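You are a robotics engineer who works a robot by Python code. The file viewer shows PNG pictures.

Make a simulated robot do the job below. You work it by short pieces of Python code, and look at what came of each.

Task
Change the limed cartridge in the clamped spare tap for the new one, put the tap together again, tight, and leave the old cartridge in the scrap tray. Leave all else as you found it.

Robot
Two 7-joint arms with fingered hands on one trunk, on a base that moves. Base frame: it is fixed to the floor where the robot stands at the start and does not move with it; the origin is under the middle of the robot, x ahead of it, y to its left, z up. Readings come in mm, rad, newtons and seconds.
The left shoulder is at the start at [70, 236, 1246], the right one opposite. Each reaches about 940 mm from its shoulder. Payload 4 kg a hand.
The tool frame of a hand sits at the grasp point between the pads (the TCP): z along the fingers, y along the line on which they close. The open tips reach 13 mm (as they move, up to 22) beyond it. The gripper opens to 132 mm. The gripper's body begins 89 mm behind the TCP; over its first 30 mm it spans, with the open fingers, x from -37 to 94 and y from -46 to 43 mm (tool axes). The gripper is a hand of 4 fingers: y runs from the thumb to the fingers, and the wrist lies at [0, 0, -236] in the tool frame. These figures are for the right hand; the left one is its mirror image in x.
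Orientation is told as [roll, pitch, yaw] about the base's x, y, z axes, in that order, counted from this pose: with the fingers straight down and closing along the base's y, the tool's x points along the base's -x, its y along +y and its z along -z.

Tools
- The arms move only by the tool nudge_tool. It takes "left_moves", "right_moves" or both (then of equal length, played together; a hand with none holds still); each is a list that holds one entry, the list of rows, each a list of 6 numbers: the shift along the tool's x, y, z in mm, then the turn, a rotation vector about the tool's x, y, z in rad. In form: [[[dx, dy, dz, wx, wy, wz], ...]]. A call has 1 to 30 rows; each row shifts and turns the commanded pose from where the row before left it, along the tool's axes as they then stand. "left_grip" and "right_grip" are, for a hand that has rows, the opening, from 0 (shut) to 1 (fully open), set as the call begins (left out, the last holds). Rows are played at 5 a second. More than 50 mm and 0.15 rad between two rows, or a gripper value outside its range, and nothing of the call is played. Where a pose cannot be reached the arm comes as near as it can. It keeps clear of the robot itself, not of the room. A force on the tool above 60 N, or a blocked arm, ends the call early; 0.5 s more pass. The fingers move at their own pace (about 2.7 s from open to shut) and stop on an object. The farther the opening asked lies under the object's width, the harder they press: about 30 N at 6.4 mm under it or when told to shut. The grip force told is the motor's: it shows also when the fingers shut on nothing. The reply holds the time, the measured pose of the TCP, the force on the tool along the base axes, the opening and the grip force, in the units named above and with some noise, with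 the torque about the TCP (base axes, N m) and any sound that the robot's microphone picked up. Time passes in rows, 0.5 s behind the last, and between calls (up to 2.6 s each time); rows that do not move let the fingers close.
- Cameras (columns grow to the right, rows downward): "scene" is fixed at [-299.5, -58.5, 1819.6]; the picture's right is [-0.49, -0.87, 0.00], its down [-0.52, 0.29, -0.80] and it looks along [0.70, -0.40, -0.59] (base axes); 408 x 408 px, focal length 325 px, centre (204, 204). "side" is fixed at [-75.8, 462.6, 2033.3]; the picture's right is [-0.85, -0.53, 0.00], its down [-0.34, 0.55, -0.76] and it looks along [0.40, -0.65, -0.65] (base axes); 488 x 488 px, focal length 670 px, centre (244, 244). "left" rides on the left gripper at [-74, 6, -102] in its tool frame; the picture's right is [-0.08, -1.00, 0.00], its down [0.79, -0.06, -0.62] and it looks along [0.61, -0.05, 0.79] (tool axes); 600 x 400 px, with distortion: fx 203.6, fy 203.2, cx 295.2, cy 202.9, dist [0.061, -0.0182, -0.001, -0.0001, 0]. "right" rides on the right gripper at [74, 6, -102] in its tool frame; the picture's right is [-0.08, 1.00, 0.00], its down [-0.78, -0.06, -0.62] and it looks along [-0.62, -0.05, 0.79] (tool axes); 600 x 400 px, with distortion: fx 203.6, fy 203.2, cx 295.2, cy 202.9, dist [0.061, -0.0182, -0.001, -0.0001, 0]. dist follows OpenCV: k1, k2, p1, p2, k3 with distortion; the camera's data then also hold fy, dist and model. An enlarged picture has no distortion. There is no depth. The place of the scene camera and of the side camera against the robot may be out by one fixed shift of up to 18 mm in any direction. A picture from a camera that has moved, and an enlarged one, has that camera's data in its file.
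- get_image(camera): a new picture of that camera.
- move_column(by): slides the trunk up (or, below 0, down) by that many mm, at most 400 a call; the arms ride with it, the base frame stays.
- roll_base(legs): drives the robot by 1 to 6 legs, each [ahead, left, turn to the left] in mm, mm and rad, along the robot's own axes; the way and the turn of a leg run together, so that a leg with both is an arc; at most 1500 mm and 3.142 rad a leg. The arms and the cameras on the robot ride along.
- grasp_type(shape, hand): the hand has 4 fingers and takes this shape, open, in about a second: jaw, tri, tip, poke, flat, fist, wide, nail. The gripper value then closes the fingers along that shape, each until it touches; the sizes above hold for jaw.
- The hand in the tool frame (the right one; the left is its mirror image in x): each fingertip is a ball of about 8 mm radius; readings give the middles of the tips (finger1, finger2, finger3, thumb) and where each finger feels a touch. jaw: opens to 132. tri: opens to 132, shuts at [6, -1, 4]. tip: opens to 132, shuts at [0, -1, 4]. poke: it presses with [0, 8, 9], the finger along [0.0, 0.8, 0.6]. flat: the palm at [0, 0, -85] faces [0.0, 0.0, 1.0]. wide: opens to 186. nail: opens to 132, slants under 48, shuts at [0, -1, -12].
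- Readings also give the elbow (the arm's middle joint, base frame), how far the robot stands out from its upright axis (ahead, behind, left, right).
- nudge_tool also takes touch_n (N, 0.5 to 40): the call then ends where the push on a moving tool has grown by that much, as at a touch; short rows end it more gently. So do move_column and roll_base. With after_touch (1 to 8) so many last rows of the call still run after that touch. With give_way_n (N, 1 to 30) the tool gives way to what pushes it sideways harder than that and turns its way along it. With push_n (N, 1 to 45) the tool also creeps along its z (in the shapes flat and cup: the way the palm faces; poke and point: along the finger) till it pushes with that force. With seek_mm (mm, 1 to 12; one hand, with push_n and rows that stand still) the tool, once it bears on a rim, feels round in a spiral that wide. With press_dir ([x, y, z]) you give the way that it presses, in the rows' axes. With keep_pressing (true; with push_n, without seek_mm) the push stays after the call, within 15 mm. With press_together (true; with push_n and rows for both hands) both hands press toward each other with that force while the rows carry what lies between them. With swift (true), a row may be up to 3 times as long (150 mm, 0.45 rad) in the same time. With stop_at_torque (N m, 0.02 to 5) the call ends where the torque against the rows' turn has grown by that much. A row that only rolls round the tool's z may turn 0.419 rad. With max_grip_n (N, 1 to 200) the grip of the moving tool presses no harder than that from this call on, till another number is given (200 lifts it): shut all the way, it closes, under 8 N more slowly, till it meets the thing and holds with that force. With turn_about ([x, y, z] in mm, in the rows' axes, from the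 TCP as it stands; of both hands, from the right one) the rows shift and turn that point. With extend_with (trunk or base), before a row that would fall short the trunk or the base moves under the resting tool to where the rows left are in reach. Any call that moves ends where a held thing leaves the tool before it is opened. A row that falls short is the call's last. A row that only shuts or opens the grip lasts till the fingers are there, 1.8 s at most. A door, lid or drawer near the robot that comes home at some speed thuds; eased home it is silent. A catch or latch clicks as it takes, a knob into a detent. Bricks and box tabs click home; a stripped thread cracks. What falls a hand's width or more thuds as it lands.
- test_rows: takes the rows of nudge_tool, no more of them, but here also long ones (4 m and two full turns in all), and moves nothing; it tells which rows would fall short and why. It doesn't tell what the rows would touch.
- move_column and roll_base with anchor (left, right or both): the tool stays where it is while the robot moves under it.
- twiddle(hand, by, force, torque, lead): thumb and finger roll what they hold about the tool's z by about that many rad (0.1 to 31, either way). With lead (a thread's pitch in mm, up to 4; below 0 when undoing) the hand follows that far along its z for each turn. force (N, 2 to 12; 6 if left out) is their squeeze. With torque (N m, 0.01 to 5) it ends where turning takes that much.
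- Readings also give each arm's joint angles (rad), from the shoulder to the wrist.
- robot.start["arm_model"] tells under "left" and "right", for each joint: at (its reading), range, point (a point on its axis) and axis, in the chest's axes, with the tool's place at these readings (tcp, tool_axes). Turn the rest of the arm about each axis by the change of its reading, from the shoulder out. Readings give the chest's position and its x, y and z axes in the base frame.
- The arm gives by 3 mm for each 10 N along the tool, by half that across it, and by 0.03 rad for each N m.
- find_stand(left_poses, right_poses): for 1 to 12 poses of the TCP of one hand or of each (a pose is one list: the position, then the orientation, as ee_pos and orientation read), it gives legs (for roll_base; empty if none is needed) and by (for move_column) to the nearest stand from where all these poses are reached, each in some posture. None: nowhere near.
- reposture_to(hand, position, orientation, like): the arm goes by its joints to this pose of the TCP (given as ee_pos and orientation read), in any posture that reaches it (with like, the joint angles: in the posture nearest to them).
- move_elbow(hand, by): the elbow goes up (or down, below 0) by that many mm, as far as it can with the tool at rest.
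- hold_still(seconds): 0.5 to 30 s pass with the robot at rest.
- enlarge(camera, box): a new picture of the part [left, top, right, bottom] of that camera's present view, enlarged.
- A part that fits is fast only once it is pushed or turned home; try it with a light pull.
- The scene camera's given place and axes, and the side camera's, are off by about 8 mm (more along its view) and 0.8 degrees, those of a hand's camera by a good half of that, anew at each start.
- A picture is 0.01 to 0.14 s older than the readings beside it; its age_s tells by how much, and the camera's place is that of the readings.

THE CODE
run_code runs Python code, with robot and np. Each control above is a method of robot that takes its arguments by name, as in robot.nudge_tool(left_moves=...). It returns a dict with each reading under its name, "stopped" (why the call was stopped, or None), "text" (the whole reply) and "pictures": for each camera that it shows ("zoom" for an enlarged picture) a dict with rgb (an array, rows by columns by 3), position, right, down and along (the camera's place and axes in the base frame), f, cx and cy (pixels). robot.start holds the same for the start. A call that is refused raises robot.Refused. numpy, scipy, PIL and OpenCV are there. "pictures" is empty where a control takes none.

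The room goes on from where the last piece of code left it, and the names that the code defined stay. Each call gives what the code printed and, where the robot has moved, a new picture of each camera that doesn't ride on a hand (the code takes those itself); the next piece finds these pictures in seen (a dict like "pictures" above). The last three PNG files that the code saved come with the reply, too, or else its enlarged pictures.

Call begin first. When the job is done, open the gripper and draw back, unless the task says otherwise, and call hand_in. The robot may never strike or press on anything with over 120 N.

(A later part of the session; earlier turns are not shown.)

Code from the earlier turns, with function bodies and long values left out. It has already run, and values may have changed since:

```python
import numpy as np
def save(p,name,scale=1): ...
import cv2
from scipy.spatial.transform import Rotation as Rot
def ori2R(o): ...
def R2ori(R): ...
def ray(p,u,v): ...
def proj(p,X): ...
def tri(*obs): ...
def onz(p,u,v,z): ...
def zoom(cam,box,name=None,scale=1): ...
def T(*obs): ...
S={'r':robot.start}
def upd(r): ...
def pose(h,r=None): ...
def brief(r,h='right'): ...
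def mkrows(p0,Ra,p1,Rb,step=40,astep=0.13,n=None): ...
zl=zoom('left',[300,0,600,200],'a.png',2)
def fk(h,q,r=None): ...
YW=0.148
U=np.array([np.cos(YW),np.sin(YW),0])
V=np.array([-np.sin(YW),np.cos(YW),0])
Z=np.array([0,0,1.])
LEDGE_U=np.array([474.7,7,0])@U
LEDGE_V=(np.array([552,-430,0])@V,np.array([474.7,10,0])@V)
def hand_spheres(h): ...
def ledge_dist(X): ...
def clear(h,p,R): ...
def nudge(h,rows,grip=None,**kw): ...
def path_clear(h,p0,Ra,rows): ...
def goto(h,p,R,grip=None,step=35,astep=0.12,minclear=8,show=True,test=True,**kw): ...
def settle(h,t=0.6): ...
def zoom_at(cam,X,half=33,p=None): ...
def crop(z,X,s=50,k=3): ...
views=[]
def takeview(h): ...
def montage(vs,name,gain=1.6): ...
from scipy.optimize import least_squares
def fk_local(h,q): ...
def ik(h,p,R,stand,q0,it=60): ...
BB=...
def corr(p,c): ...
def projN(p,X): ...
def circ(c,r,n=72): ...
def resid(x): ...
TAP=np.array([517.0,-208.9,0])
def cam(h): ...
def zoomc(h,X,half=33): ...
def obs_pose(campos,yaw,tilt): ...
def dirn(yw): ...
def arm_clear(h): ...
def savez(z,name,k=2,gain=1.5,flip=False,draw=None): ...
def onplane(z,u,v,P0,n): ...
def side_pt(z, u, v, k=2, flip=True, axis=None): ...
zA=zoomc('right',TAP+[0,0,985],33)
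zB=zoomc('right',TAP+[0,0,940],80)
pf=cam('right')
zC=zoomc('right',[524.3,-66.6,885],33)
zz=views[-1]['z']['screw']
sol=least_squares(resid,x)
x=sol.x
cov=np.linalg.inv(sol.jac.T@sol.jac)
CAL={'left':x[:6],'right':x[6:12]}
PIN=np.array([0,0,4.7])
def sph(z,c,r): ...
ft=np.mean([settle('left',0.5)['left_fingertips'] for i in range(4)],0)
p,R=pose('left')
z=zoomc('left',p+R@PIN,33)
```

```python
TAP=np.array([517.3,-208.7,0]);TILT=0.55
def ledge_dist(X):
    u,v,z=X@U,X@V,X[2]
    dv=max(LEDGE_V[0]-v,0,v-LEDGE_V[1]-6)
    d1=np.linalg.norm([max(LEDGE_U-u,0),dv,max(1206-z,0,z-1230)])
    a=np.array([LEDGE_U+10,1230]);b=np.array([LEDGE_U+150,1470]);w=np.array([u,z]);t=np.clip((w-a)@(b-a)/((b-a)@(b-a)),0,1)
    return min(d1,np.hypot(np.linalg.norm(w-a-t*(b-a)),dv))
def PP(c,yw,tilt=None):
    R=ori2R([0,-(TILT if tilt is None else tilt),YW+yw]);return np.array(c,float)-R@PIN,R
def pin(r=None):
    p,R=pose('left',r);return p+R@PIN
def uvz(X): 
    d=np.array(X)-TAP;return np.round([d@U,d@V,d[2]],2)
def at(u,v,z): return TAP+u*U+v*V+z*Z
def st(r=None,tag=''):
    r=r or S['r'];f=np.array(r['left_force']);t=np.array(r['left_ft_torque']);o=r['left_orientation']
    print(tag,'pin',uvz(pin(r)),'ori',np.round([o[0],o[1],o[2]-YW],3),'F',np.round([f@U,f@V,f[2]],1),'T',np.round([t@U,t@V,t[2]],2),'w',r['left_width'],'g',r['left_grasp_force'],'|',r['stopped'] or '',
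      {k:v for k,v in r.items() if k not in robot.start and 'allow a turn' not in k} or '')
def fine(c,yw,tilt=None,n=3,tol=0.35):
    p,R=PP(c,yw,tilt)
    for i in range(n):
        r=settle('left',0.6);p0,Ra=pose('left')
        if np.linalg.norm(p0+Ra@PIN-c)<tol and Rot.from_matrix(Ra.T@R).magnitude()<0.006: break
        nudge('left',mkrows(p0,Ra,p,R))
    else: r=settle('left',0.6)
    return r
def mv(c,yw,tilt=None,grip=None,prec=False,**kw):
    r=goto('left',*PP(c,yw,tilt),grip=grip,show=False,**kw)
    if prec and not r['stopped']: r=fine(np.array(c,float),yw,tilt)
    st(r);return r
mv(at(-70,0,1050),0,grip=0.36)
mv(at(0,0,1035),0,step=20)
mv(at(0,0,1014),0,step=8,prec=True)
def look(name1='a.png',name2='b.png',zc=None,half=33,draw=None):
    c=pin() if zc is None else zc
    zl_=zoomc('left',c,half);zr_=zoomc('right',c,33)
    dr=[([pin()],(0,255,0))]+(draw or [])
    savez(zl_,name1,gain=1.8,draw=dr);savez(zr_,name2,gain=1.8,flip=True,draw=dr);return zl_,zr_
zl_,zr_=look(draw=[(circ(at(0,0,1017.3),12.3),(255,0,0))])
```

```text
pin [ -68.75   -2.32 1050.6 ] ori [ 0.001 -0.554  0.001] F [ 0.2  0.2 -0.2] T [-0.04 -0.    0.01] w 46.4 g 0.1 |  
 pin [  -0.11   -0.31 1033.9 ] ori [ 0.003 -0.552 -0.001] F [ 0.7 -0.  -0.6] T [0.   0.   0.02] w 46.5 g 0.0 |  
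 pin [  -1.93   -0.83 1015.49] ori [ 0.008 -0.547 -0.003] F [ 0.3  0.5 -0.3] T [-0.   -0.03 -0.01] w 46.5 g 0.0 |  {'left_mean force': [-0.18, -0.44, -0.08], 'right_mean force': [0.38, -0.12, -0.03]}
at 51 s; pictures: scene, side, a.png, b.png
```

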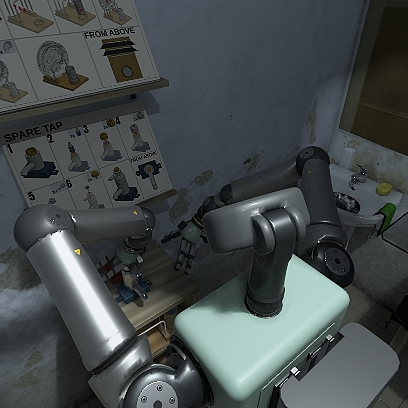

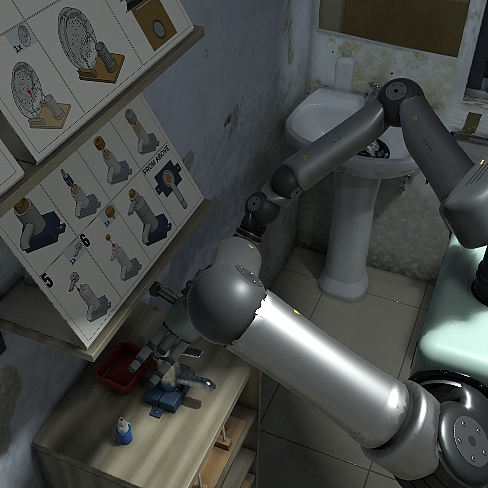

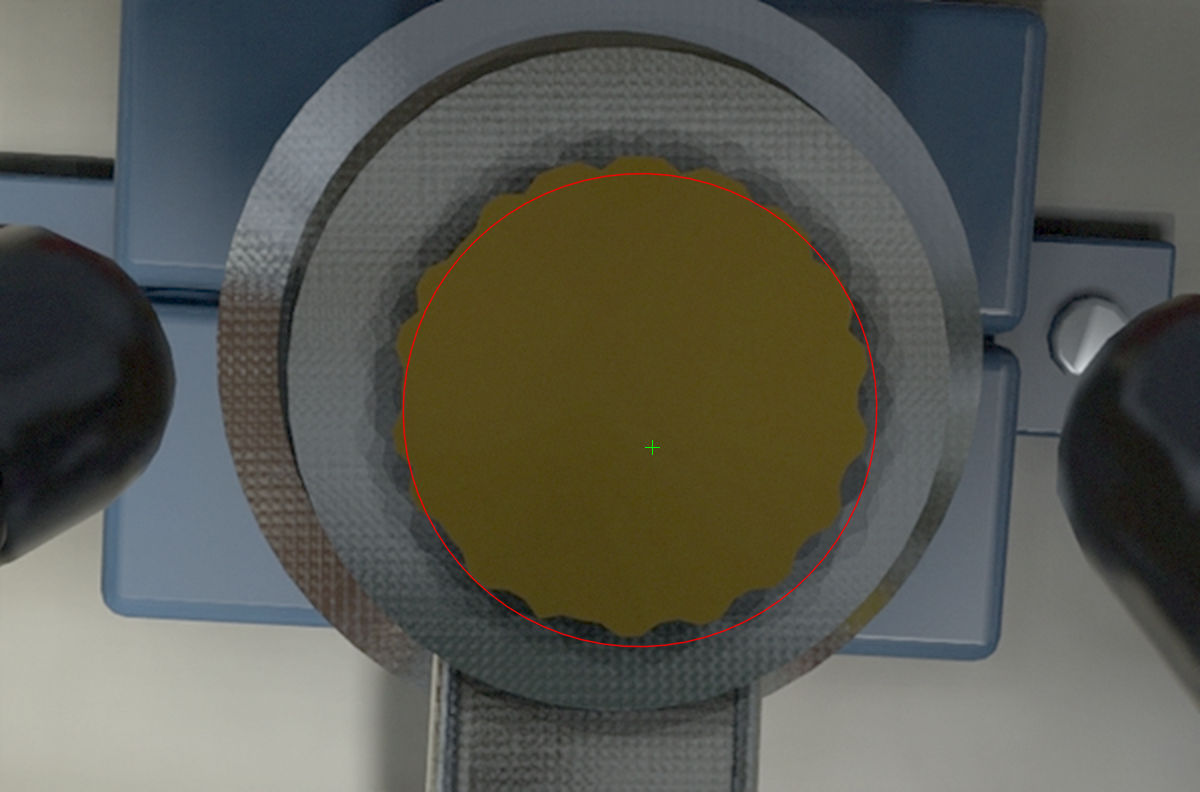

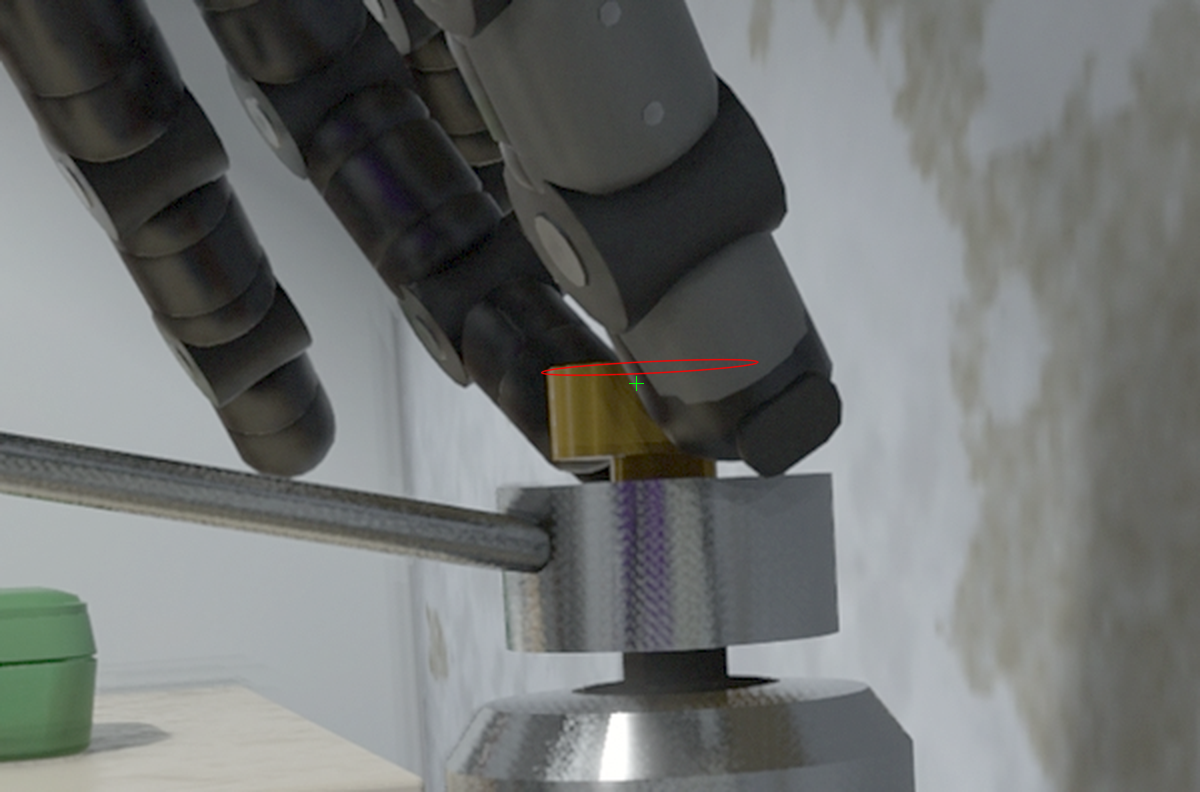

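```python
from scipy import ndimage as ndi
def gold_center(z,zt):
    hsv=cv2.cvtColor(cv2.GaussianBlur(z['rgb'],(5,5),0),cv2.COLOR_RGB2HSV)
    m=(hsv[...,0]>12)&(hsv[...,0]<32)&(hsv[...,1]>165)&(hsv[...,2]>15)
    m=ndi.binary_opening(m,iterations=3);L,n=ndi.label(m);k=1+np.argmax(ndi.sum(m,L,range(1,n+1)));m=ndi.binary_fill_holes(L==k)
    v,u=ndi.center_of_mass(m);return onz(z,u+.5,v+.5,zt),m
def rel():
    z=zoomc('left',pin());X,m=gold_center(z,1017.3);return uvz(X)[:2],m.sum(),z['position']
for i in range(3):
    r=settle('left');st(r);print(rel())
def dmove(d,n=1,**kw):
    p,R=pose('left');d=d[0]*U+d[1]*V+d[2]*Z
    return nudge('left',[[*map(float,R.T@d/n),0,0,0]]*n,**kw)
for d in ([1,0,0],[1,0,0],[0,1,0],[0,0,-1],[-1,0,0],[1,0,0]):
    r=dmove(d);st(r,str(d));r=settle('left');st(r,'   ');print('      ',rel())
```

```text
pin [  -1.93   -0.83 1015.39] ori [ 0.008 -0.547 -0.003] F [ 1.6 -0.1 -0.6] T [-0.02  0.02  0.  ] w 46.5 g 0.0 |  {'left_mean force': [-0.09, 0.11, -0.14], 'right_mean force': [0.01, 0.2, 0.01]}
(array([0.91, 0.55]), np.int64(42963), array([ 525.725, -200.476, 1143.514]))
 pin [  -1.93   -0.83 1015.49] ori [ 0.008 -0.547 -0.003] F [-0.5 -0.6  0. ] T [-0.04 -0.02  0.03] w 46.5 g 0.0 |  {'left_mean force': [-0.02, 0.03, 0.13], 'right_mean force': [-0.15, -0.1, -0.2]}
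(array([0.9 , 0.63]), np.int64(42968), array([ 525.725, -200.376, 1143.614]))
 pin [  -1.93   -0.83 1015.49] ori [ 0.008 -0.547 -0.003] F [ 0.1  0.1 -0.7] T [0.01 0.01 0.  ] w 46.5 g 0.0 |  {'left_mean force': [-0.07, 0.22, -0.46], 'right_mean force': [-0.09, 0.05, 0.07]}
(array([0.89, 0.63]), np.int64(42917), array([ 525.724, -200.376, 1143.614]))
[1, 0, 0] pin [   0.8    -0.84 1015.79] ori [ 0.008 -0.547 -0.003] F [ 0.   0.9 -0.2] T [0. 0. 0.] w 46.5 g 0.1 |  
    pin [   0.47   -0.99 1015.69] ori [ 0.008 -0.547 -0.003] F [-0.   0.4  0.4] T [-0.02  0.    0.01] w 46.5 g 0.1 |  {'left_mean force': [0.01, -0.05, -0.18], 'right_mean force': [0.07, -0.26, 0.1]}
       (array([1.41, 1.2 ]), np.int64(42873), array([ 528.017, -199.57 , 1143.81 ]))
[1, 0, 0] pin [   0.47   -0.99 1015.69] ori [ 0.008 -0.547 -0.003] F [ 0.1 -0.1  0.1] T [-0.01  0.   -0.02] w 46.5 g 0.1 |  
    pin [   1.95   -1.92 1014.29] ori [ 0.008 -0.547 -0.003] F [ 0.6  0.6 -1.1] T [ 0.02  0.03 -0.01] w 46.5 g 0.0 |  {'left_mean force': [-0.21, 0.02, -0.07], 'right_mean force': [-0.39, 0.15, -0.46]}
       (array([1.37, 1.13]), np.int64(42687), array([ 528.517, -200.069, 1144.01 ]))
[0, 1, 0] pin [   1.31   -0.81 1015.19] ori [ 0.008 -0.547 -0.003] F [-0.2  0.   0.2] T [-0.05  0.01  0.  ] w 46.5 g 0.0 |  
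    pin [   1.31   -0.81 1015.29] ori [ 0.008 -0.547 -0.003] F [ 0.3  0.3 -0.6] T [-0.02 -0.02 -0.03] w 46.5 g 0.1 |  {'left_mean force': [0.06, 0.03, -0.33], 'right_mean force': [0.07, 0.24, -0.2]}
       (array([0.59, 0.75]), np.int64(42526), array([ 528.023, -199.777, 1142.606]))
[0, 0, -1] pin [   1.7     0.44 1014.49] ori [ 0.008 -0.547 -0.003] F [-1.3 -0.5  0.2] T [-0.01  0.01  0.01] w 46.5 g 0.0 |  
    pin [   1.7     0.44 1014.49] ori [ 0.008 -0.547 -0.003] F [-0.1  0.6 -0.7] T [ 0.01 -0.    0.02] w 46.5 g 0.1 |  {'left_mean force': [-0.34, 0.27, -0.16], 'right_mean force': [-0.05, -0.17, -0.15]}
       (array([ 0.94, -0.09]), np.int64(43099), array([ 528.629, -200.68 , 1143.113]))
[-1, 0, 0] pin [   1.01    0.55 1013.29] ori [ 0.008 -0.547 -0.003] F [ 0.  -0.4  0.4] T [ 0.02 -0.02 -0.03] w 46.5 g 0.1 |  
    pin [   0.99    0.45 1013.29] ori [ 0.008 -0.547 -0.003] F [ 0.4  1.2 -0.1] T [0.   0.03 0.01] w 46.5 g 0.1 |  {'left_mean force': [0.02, -0.21, 0.23], 'right_mean force': [-0.26, -0.06, -0.25]}
       (array([ 1.47, -0.43]), np.int64(43609), array([ 528.323, -200.576, 1141.608]))
[1, 0, 0] pin [   0.99    0.45 1013.29] ori [ 0.008 -0.547 -0.003] F [-0.1  0.3  0.2] T [-0.02  0.01 -0.01] w 46.5 g 0.1 |  
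    pin [   1.01    0.55 1013.29] ori [ 0.008 -0.547 -0.003] F [0.2 0.1 0.1] T [-0.01 -0.02  0.  ] w 46.5 g 0.1 |  {'left_mean force': [0.02, 0.0, 0.32], 'right_mean force': [0.25, 0.38, -0.11]}
       (array([ 1.45, -0.45]), np.int64(43651), array([ 528.323, -200.576, 1141.608]))
at 59 s; pictures: scene, side, 218_zoom.png, 222_zoom.png, 226_zoom.png
```

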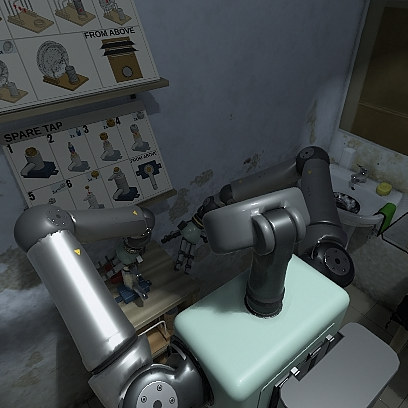

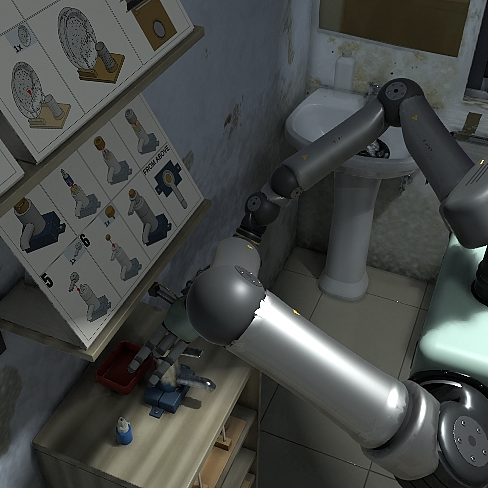

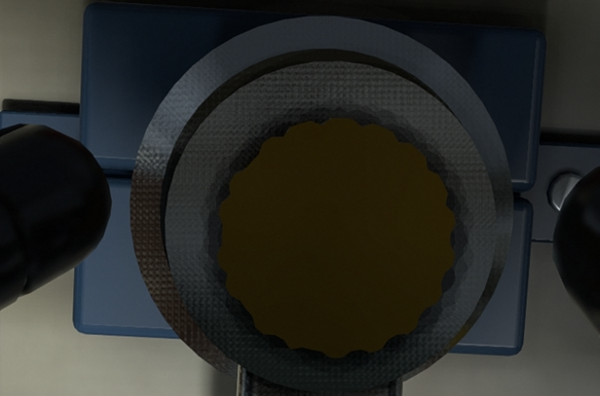

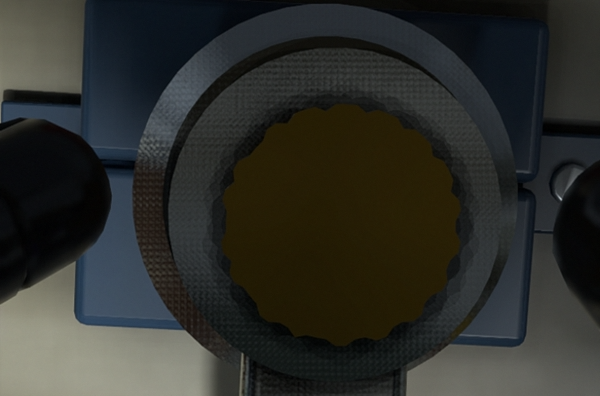

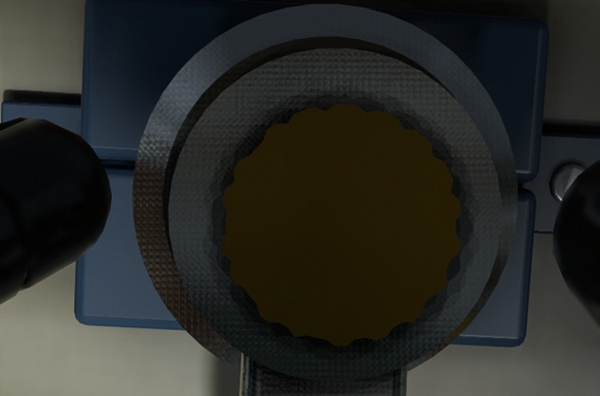

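```python
zraw=zoom_at('left',pin(),33); pp_=pin(); 
# same crop as before? print centre data
print(zraw['cx'],zraw['cy'],zraw['f'],z['cx'],z['cy'],z['f'])
# pinch point seen at (643,432)/2 in zoom z ; express as normalised coords
nx,ny=(643/2-z['cx'])/z['f'],(432/2-z['cy'])/z['f']
p,R=pose('left');Bn=np.array([zraw['right'],zraw['down'],zraw['along']]).T
camT=R.T@(zraw['position']-p);BT=R.T@Bn;print(camT,BT)
NOM={'position':camT,'right':BT[:,0],'down':BT[:,1],'along':BT[:,2],'f':1220.,'cx':0,'cy':0}
def resid2(x):
    q=projN(corr(NOM,x[:6]),PIN)[0]-np.array([nx,ny])*1220
    return np.r_[resid(x)*0.6,q/1.5]
sol=least_squares(resid2,x);x=sol.x
print('left',x[:6]);print('right',x[6:12]);print(x[12:21].reshape(3,3),x[21:]);print(np.round(sol.fun,1))
CAL={'left':x[:6],'right':x[6:12]}
print(rel())
```

```text
321.9 268.9 1222.2 310.2 268.9 1222.2
[ -73.8      4.108 -101.967] [[-0.078  0.785  0.614]
 [-0.997 -0.06  -0.05 ]
 [-0.002 -0.616  0.788]]
left [-3.038 -2.534  0.649 -0.004 -0.001  0.01 ]
right [ 6.198 -0.95  -2.954 -0.001 -0.005 -0.004]
[[ 524.237  -66.016  916.5  ]
 [ 507.839 -147.457  856.357]
 [ 525.847 -270.256  857.079]] [ 516.87  -208.559 1017.107   12.33 ]
[-0.1  0.4  0.2  0.8  1.2  0.4 -1.2 -0.2 -0.7 -0.3 -0.6 -0.5  0.7  1.2
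  0.4  1.   0.3  1.  -0.1 -0.3  0.3 -0.2  0.2 -0.8 -0.1 -0.5 -0.3 -0.9
 -0.7  0.1 -0.2  0.4  0.1  0.3 -0.  -1.5  0.2 -0.9  0.4 -0.6 -0.7  0.4
 -0.6  0.3  0.9  0.4 -0.1  0.3 -0.5 -0.8  0.1  0.1  0.9  1.1  1.4  1.5
 -0.3 -0.1  0.2  0.3 -0.2 -0.3 -0.9 -0.7 -0.8 -0.3 -0.2  0.4  0.7  0.9
 -1.3 -1.6 -0.3 -0.5  0.4  0.   1.4  1.  -0.8 -0.2 -0.6 -0.5  0.1 -0.4
 -0.1  1.   1.2 -0.2 -0.6 -0.1 -0.5 -0.4 -0.1  0.4]
(array([ 0.55, -0.12]), np.int64(43649), array([ 526.944, -200.247, 1141.751]))
at 59 s; pictures: 229_zoom.png, 231_zoom.png
```

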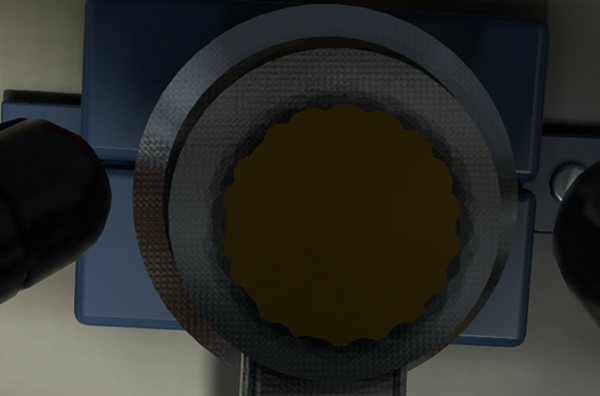

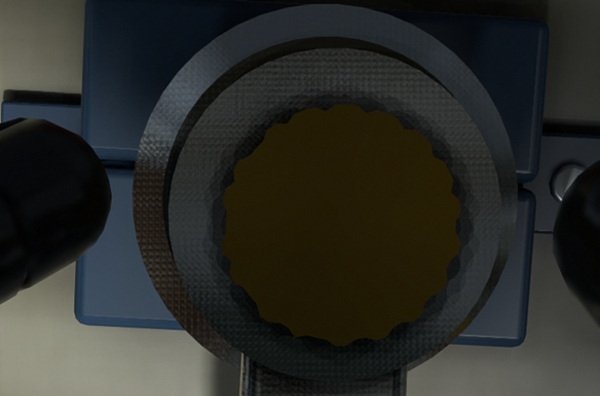

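```python
L=[];Bs=[]
for d in views:
    if d['h']=='left':
        p,R=d['pose'];f=d['full'];L.append(R.T@(f['position']-p));Bs.append(R.T@np.array([f['right'],f['down'],f['along']]).T)
print(np.array(L),np.mean(L,0),np.mean(Bs,0),np.std(Bs,0))
BT=np.mean(Bs+[BT],0)
NOM={'position':np.array([-74,6,-102.]),'right':BT[:,0],'down':BT[:,1],'along':BT[:,2],'f':1220.,'cx':0,'cy':0}
sol=least_squares(resid2,x);x=sol.x
print('left',x[:6]);print('right',x[6:12]);print(x[12:21].reshape(3,3),x[21:]);print(np.round(sol.fun,1))
CAL={'left':x[:6],'right':x[6:12]}
def attach(z,p,R):
    # left picture, placed by the mount and a given hand pose
    c=corr(NOM,CAL['left']);q=dict(z);q['position']=p+R@c['position']
    for k in('right','down','along'): q[k]=R@c[k]
    return q
def zl_at(X,half=33):
    return attach(zoom_at('left',X,half),*pose('left'))
def rel(zt=1017.3):
    z=zl_at(pin());X,m=gold_center(z,zt);return np.round((uvz(X)-uvz(pin()))[:2],2)
print(rel(),uvz(pin()))
```

```text
[[ -73.234    7.328 -101.494]
 [ -73.123    5.89  -102.734]
 [ -72.742    4.401 -100.676]
 [ -72.576    5.549 -101.785]
 [ -73.741    4.285 -103.158]] [ -73.083    5.491 -101.969] [[-0.077  0.785  0.615]
 [-0.997 -0.06  -0.047]
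 [-0.    -0.616  0.787]] [[0.001 0.001 0.001]
 [0.    0.001 0.002]
 [0.002 0.001 0.001]]
left [ 0.042 -2.206  1.118 -0.003 -0.009  0.005]
right [ 4.877 -0.824 -2.667 -0.001 -0.003 -0.003]
[[ 523.831  -66.459  917.268]
 [ 507.702 -147.47   856.668]
 [ 526.015 -270.058  856.944]] [ 516.893 -209.506 1017.144   12.278]
[ 0.   0.3  0.3  0.7  1.4  0.5 -1.  -0.2 -0.5 -0.3 -0.4 -0.4  1.3  1.3
  0.9  1.   0.7  1.  -0.2 -0.1  0.1 -0.2  0.1 -1.3 -0.2 -0.6 -0.2 -0.8
 -0.7 -0.3 -0.4  0.2 -0.1  0.6 -0.2 -1.4  0.2 -0.9  0.4 -0.5 -1.2  0.8
 -0.6  0.4  0.6  0.  -0.2  0.2 -0.9 -1.2  0.1  0.2  1.   1.1  1.3  1.3
 -0.5 -0.3 -0.   0.2 -0.8 -1.  -1.9 -1.8 -1.1 -0.6 -0.2  0.4 -0.2  0.1
 -0.5 -0.9 -0.6 -0.4  0.4  0.1  1.8  1.4 -0.7 -0.1  0.  -0.4  0.2 -0.3
 -0.9  0.5  1.  -0.2 -0.5 -0.1 -0.3 -0.3  0.7  0.6]
[-0.44 -0.58] [   1.01    0.55 1013.29]
at 59 s; pictures: 233_zoom.png
```

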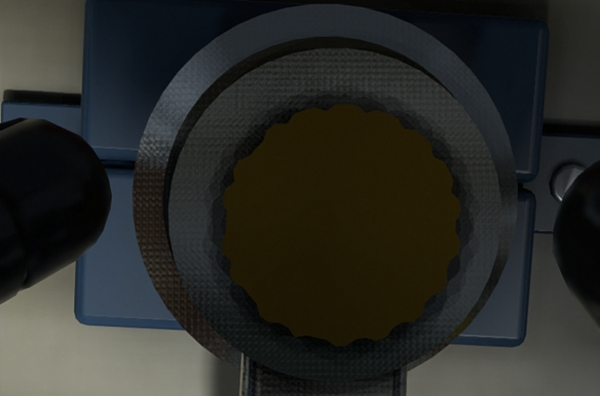

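```python
TAP=np.array([517.2,-209.0,0])
C={}
C['p'],C['R']=PP(at(0.5,0.4,1014),0)
C['R']=Rot.from_rotvec(0.5*Rot.from_matrix(pose('left')[1]@C['R'].T).as_rotvec()).as_matrix()@C['R']
def cpin(): return C['p']+C['R']@PIN
def cyaw(): return R2ori(C['R'])[2]-YW
def rows_to(wps):
    p,R=C['p'],C['R'];rows=[]
    for p1,R1 in wps:
        rows.append([*map(float,R.T@(p1-p)),*map(float,Rot.from_matrix(R.T@R1).as_rotvec())]);p,R=p1,R1
    return rows
def blend(r,a):
    p,R=pose('left',r);C['p']=C['p']+a*(p-C['p'])
    C['R']=Rot.from_rotvec(a*Rot.from_matrix(R@C['R'].T).as_rotvec()).as_matrix()@C['R']
def go(c=None,yw=None,tilt=None,grip=None,step=25,astep=0.1,n=None,tail=0,free=True,test=True,show=True,R1=None,tag='',**kw):
    c0=cpin();c=c0 if c is None else np.array(c,float)
    if R1 is None: R1=C['R'] if (yw is None and tilt is None) else PP(c,cyaw() if yw is None else yw,tilt)[1]
    rv=Rot.from_matrix(R1@C['R'].T).as_rotvec()
    if n is None: n=max(1,int(np.ceil(max(np.linalg.norm(c-c0)/step,np.linalg.norm(rv)/astep))))
    wps=[]
    for k in range(1,n+1):
        Rk=Rot.from_rotvec(rv*k/n).as_matrix()@C['R'];wps.append((c0+(c-c0)*k/n-Rk@PIN,Rk))
    m=min(clear('left',*w) for w in wps)
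    if m<5: raise Exception(f'ledge clearance {m:.0f}')
    rows=rows_to(wps)+[[0.]*6]*tail
    assert len(rows)<=30,len(rows)
    if test and (np.linalg.norm(c-c0)>30 or np.linalg.norm(rv)>0.2):
        tx=robot.test_rows(left_moves=[rows])['text']
        if 'every row is in reach' not in tx: raise Exception(tx)
    r=nudge('left',rows,grip,**kw);C['p'],C['R']=wps[-1]
    if r['stopped'] or any(k in kw for k in('push_n','give_way_n')): blend(r,1.0)
    if show: st(r,tag)
    return r
def rest(t=0.6,a=0.25,show=False):
    r=settle('left',t)
    if a: blend(r,a)
    if show: st(r,'rest')
    return r
for yw in (-0.35,-0.7,0,0.35,0.7,0,-0.7):
    go(at(0,0,1014),yw,show=False);r=rest(show=True);print('    rel',rel(),r['left_joint angles'],arm_clear('left'))
```

```text
rest pin [   2.15   -0.   1012.61] ori [ 0.003 -0.555 -0.351] F [-0.2 -0.2  0.1] T [-0.01 -0.01  0.  ] w 46.5 g 0.1 |  {'left_mean force': [-0.6, 0.12, -0.01], 'right_mean force': [-0.16, -0.05, 0.21]}
    rel [-0.6  -0.66] [2.169, 0.34, -2.206, 1.927, -0.789, -0.131, -1.946] 55
rest pin [   1.47    1.2  1013.19] ori [-0.001 -0.548 -0.702] F [-0.6  1.   0. ] T [-0.01  0.    0.02] w 46.5 g 0.1 |  {'left_mean force': [0.19, -0.12, -0.05], 'right_mean force': [0.07, -0.21, -0.06]}
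    rel [ 0.09 -1.  ] [2.126, 0.482, -2.192, 1.897, -0.661, 0.002, -2.421] 32
rest pin [   0.05   -0.54 1014.  ] ori [ 0.002 -0.551  0.   ] F [0.1 0.7 0.8] T [ 0.01 -0.02  0.  ] w 46.5 g 0.1 |  {'left_mean force': [-0.1, 0.29, 0.13], 'right_mean force': [-0.13, -0.09, 0.01]}
    rel [ 0.93 -0.04] [2.115, 0.218, -2.093, 1.861, -1.068, -0.155, -1.536] 64
rest pin [  -0.05   -0.03 1013.89] ori [ 0.003 -0.549  0.341] F [ 0.3 -0.7  0.3] T [-0.01  0.    0.  ] w 46.5 g 0.2 |  {'left_mean force': [0.19, -0.28, 0.19], 'right_mean force': [-0.15, 0.02, -0.27]}
    rel [0.62 0.06] [2.089, 0.059, -2.077, 1.716, -1.248, -0.063, -1.197] 56
rest pin [   1.46   -2.61 1013.19] ori [-0.002 -0.548  0.7  ] F [-0.3 -0.3 -0.1] T [ 0.03 -0.01 -0.03] w 46.5 g 0.0 |  {'left_mean force': [0.32, 0.2, -0.3], 'right_mean force': [-0.04, 0.32, 0.03]}
    rel [-0.15  1.03] [2.115, -0.126, -2.169, 1.517, -1.307, 0.152, -0.916] 34
rest pin [  -0.09    1.11 1013.81] ori [ 0.001 -0.556  0.006] F [-0.9 -0.4  0. ] T [0.   0.01 0.02] w 46.5 g 0.0 |  {'left_mean force': [-0.2, 0.04, -0.15], 'right_mean force': [0.26, 0.07, 0.17]}
    rel [ 0.61 -1.35] [2.206, 0.161, -2.213, 1.876, -0.946, -0.105, -1.478] 64
rest pin [   0.13    1.61 1012.79] ori [-0.001 -0.549 -0.698] F [ 1.  -0.1  0.5] T [-0.03 -0.01  0.01] w 46.5 g 0.1 |  {'left_mean force': [0.09, -0.26, -0.25], 'right_mean force': [0.41, -0.45, -0.03]}
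    rel [ 0.64 -0.96] [2.131, 0.476, -2.199, 1.901, -0.66, -0.003, -2.409] 34
at 74 s; pictures: scene, side, 258_zoom.png, 263_zoom.png, 268_zoom.png
```

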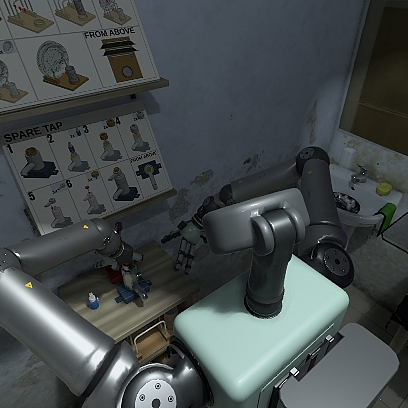

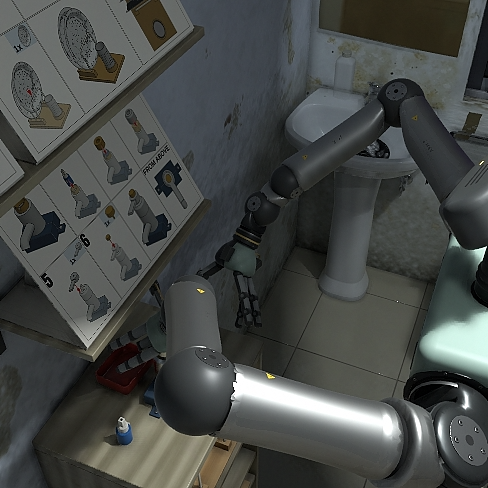

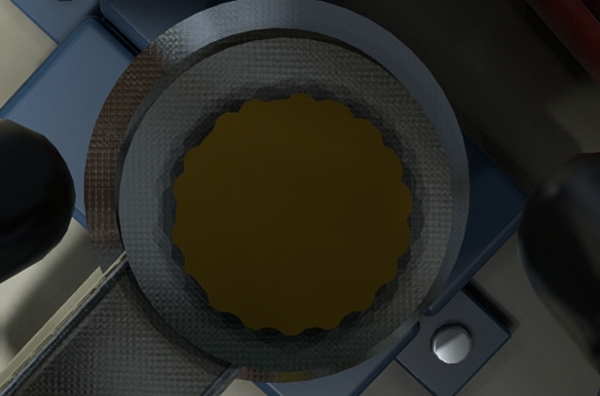

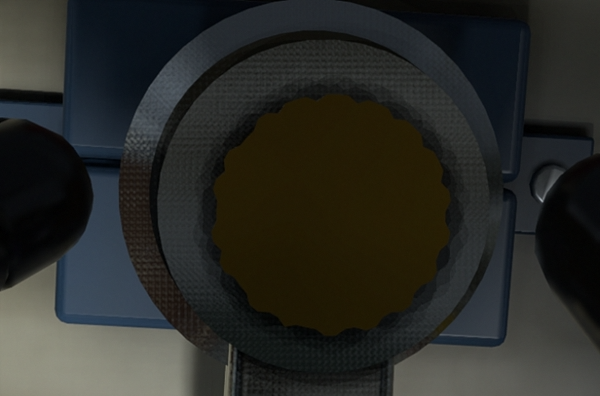

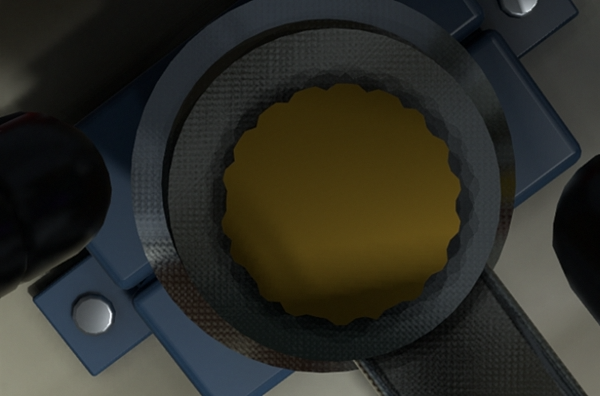

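```python
TAP=at(0.8,-0.3,0)
go(at(0,0,1014),-0.7)
r=go(grip=0.0,tail=5,max_grip_n=25);print(r['text'])
r=go(at(0,0,1014),-0.4,astep=0.03,stop_at_torque=0.6,tail=2);print(r['left_fingertips'])
zl_,zr_=look()
```

```text
pin [  -0.67    1.91 1012.79] ori [-0.001 -0.549 -0.698] F [-0.4 -0.5  0.6] T [-0.   -0.03  0.  ] w 46.5 g 0.0 |  
 pin [  -0.48    1.72 1012.49] ori [ 0.008 -0.548 -0.7  ] F [-0.5  1.1 -0.2] T [ 0.2  -0.17  0.04] w 20.3 g 24.8 |  {'left_mean force': [0.0, 0.15, 0.2], 'left_touch': [None, [4.4, 16.3, 13.0], None, [-0.1, -12.3, 3.6]], 'right_mean force': [-0.07, 0.08, 0.03]}
t: 76.7
left_ee_pos: [515.2, -206.3, 1016.5]
left_orientation: [0.008, -0.548, -0.552]
left_force: [-0.7, 1.0, -0.2]
left_mean force: [0.0, 0.15, 0.2]
left_ft_torque: [0.22, -0.14, 0.04]
left_width: 20.3
left_grasp_force: 24.8
left_shape: tip
left_fingertips: [[-22.8, 80.3, 3.1], [-0.1, 18.4, 5.1], [23.0, 80.2, 3.0], [0.8, -18.9, 3.1]]
left_touch: [-, [4.4, 16.3, 13.0], -, [-0.1, -12.3, 3.6]]
left_joint angles: [2.133, 0.471, -2.199, 1.902, -0.663, -0.009, -2.405]
left_elbow: [212.7, 82.8, 1399.3]
right_ee_pos: [505.4, -361.3, 984.2]
right_orientation: [-0.006, -0.8, 1.45]
right_force: [-0.2, 1.0, -0.4]
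right_mean force: [-0.07, 0.08, 0.03]
right_ft_torque: [0.0, -0.04, 0.0]
right_width: 131.7
right_grasp_force: 0.0
right_shape: tip
right_fingertips: [[22.4, 103.2, -11.9], [0.2, 73.8, 5.2], [-22.1, 103.9, -11.9], [-0.1, -76.7, 3.9]]
right_joint angles: [-1.052, 2.332, 0.67, 1.88, -0.175, 0.367, -0.103]
right_elbow: [289.7, -759.6, 1349.9]
left joints allow a turn about the tool's z of: [0.698, -5.76]
trunk travel left (down, up): [-725.0, 215.0]
robot x, y, heading: [-79.0, -337.5, 0.147]
stands out: [689.0, 288.0, 448.0, 559.0]
chest position: [-74.8, -337.0, 1244.7]
chest axes: [[0.9892, 0.1468, -0.0038], [-0.1468, 0.9892, 0.0005], [0.0039, 0.0001, 1.0]]
 pin [   0.24   -0.78 1013.9 ] ori [ 0.009 -0.553 -0.415] F [ 1.6 -2.5  0.4] T [ 0.23 -0.22 -0.23] w 20.4 g 25.3 |  {'left_mean force': [1.89, -0.58, -0.21], 'left_touch': [None, [4.2, 15.7, 12.3], None, [0.4, -12.3, 3.0]], 'right_mean force': [-0.23, -0.22, -0.1]}
[[-22.8, 77.8, 3.7], [-0.6, 17.1, 6.1], [22.7, 78.2, 3.6], [-0.5, -17.6, 3.0]]
at 79 s; pictures: scene, side, a.png, b.png
```

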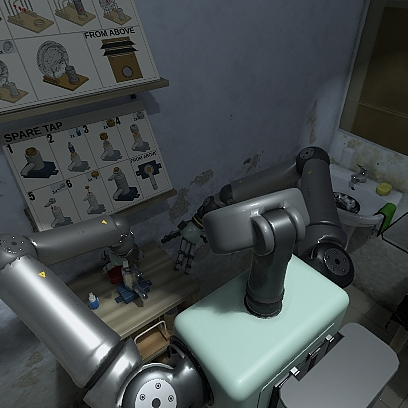

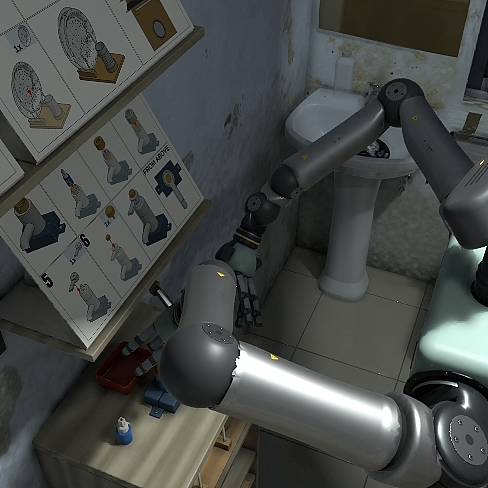

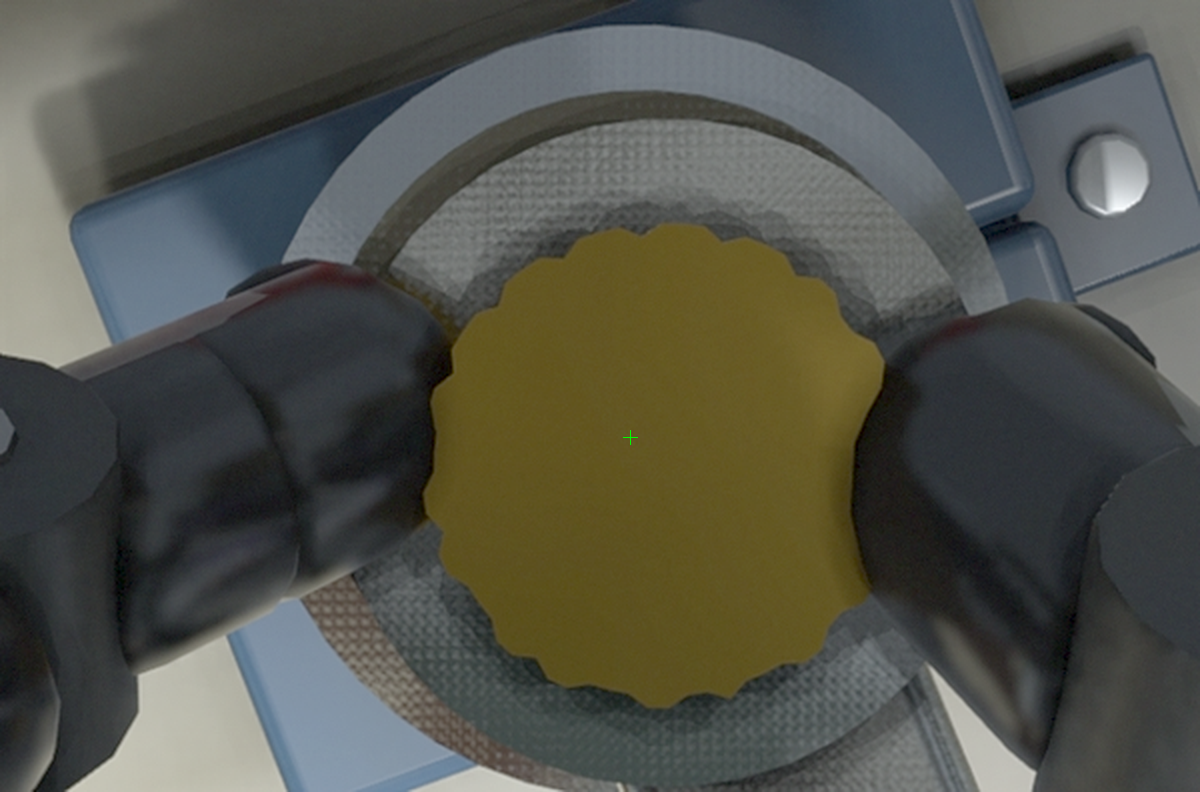

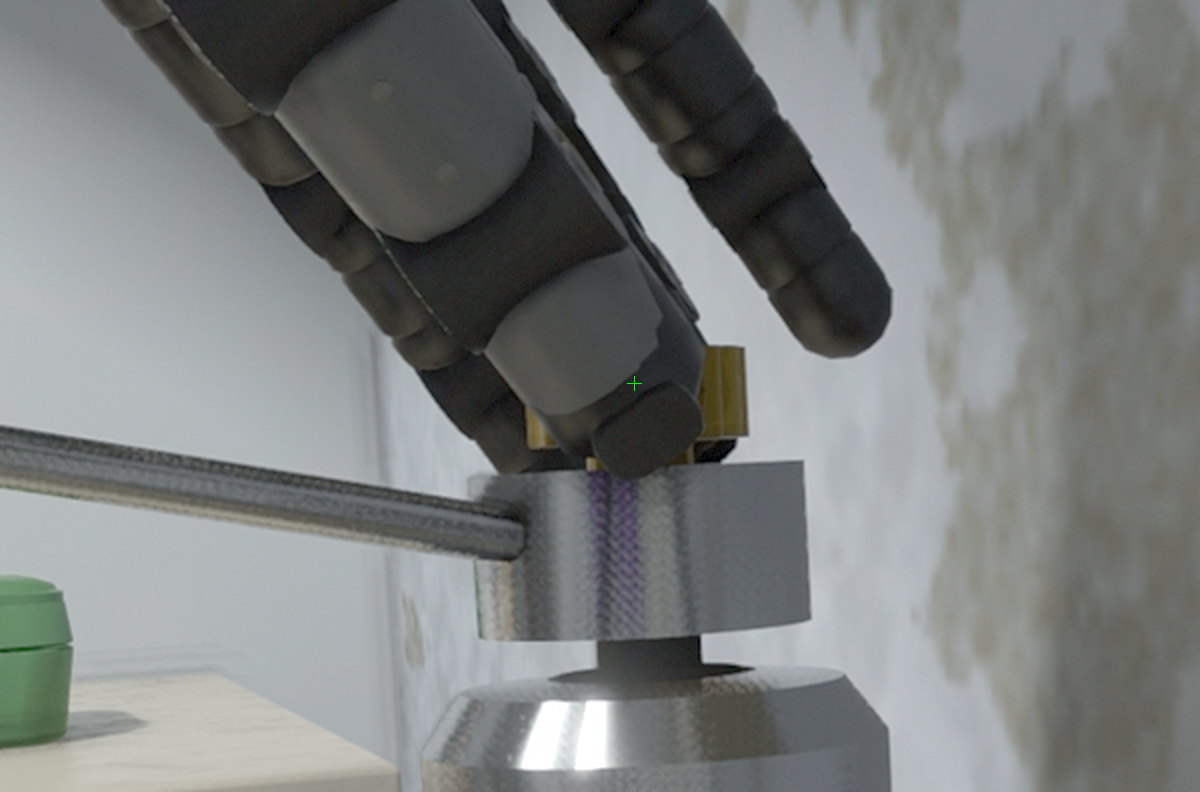

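```python
def knurl(z,zt,N=None):
    X,m=gold_center(z,zt)
    cs,_=cv2.findContours(m.astype(np.uint8),cv2.RETR_EXTERNAL,cv2.CHAIN_APPROX_NONE);c=max(cs,key=len)[:,0,:]+0.5
    P=np.array([onz(z,a,b,zt) for a,b in c[::2]])-X
    th=np.arctan2(P[:,1],P[:,0]);rr=np.hypot(P[:,0],P[:,1]);o=np.argsort(th)
    g=np.linspace(-np.pi,np.pi,360,endpoint=False);ri=np.interp(g,th[o],rr[o],period=2*np.pi)
    Fq=np.array([(ri*np.exp(-1j*k*g)).mean() for k in range(10,40)]);k=N or 10+np.argmax(abs(Fq))
    return k,round(float(np.degrees(-np.angle(Fq[k-10])/k)),1),round(float(ri.mean()),2)
print('before',knurl(corr(views[4]['z']['screw'],CAL['left']),1017.3),knurl(corr(views[6]['z']['screw'],CAL['left']),1017.3))
go(grip=0.33,tail=4);go(at(0,0,1016),-0.7);rest()
print('after',knurl(zl_at(pin()),1017.3),rel())
zl_,zr_=look()
```

```text
before (np.int64(18), -9.8, 12.11) (np.int64(18), -9.6, 12.03)
 pin [  -0.42   -0.38 1013.99] ori [ 0.   -0.55 -0.4 ] F [-0.3 -0.1 -0.4] T [ 0.04 -0.02  0.  ] w 44.1 g 0.0 |  {'left_mean force': [-0.08, -0.3, -0.04], 'right_mean force': [-0.03, 0.31, -0.03]}
 pin [   0.97   -1.26 1016.69] ori [ 0.004 -0.548 -0.708] F [0.  0.2 0.6] T [-0.03  0.01  0.  ] w 44.4 g 0.2 |  
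after (np.int64(18), 5.1, 12.08) [0.07 0.8 ]
at 83 s; pictures: scene, side, a.png, b.png
```

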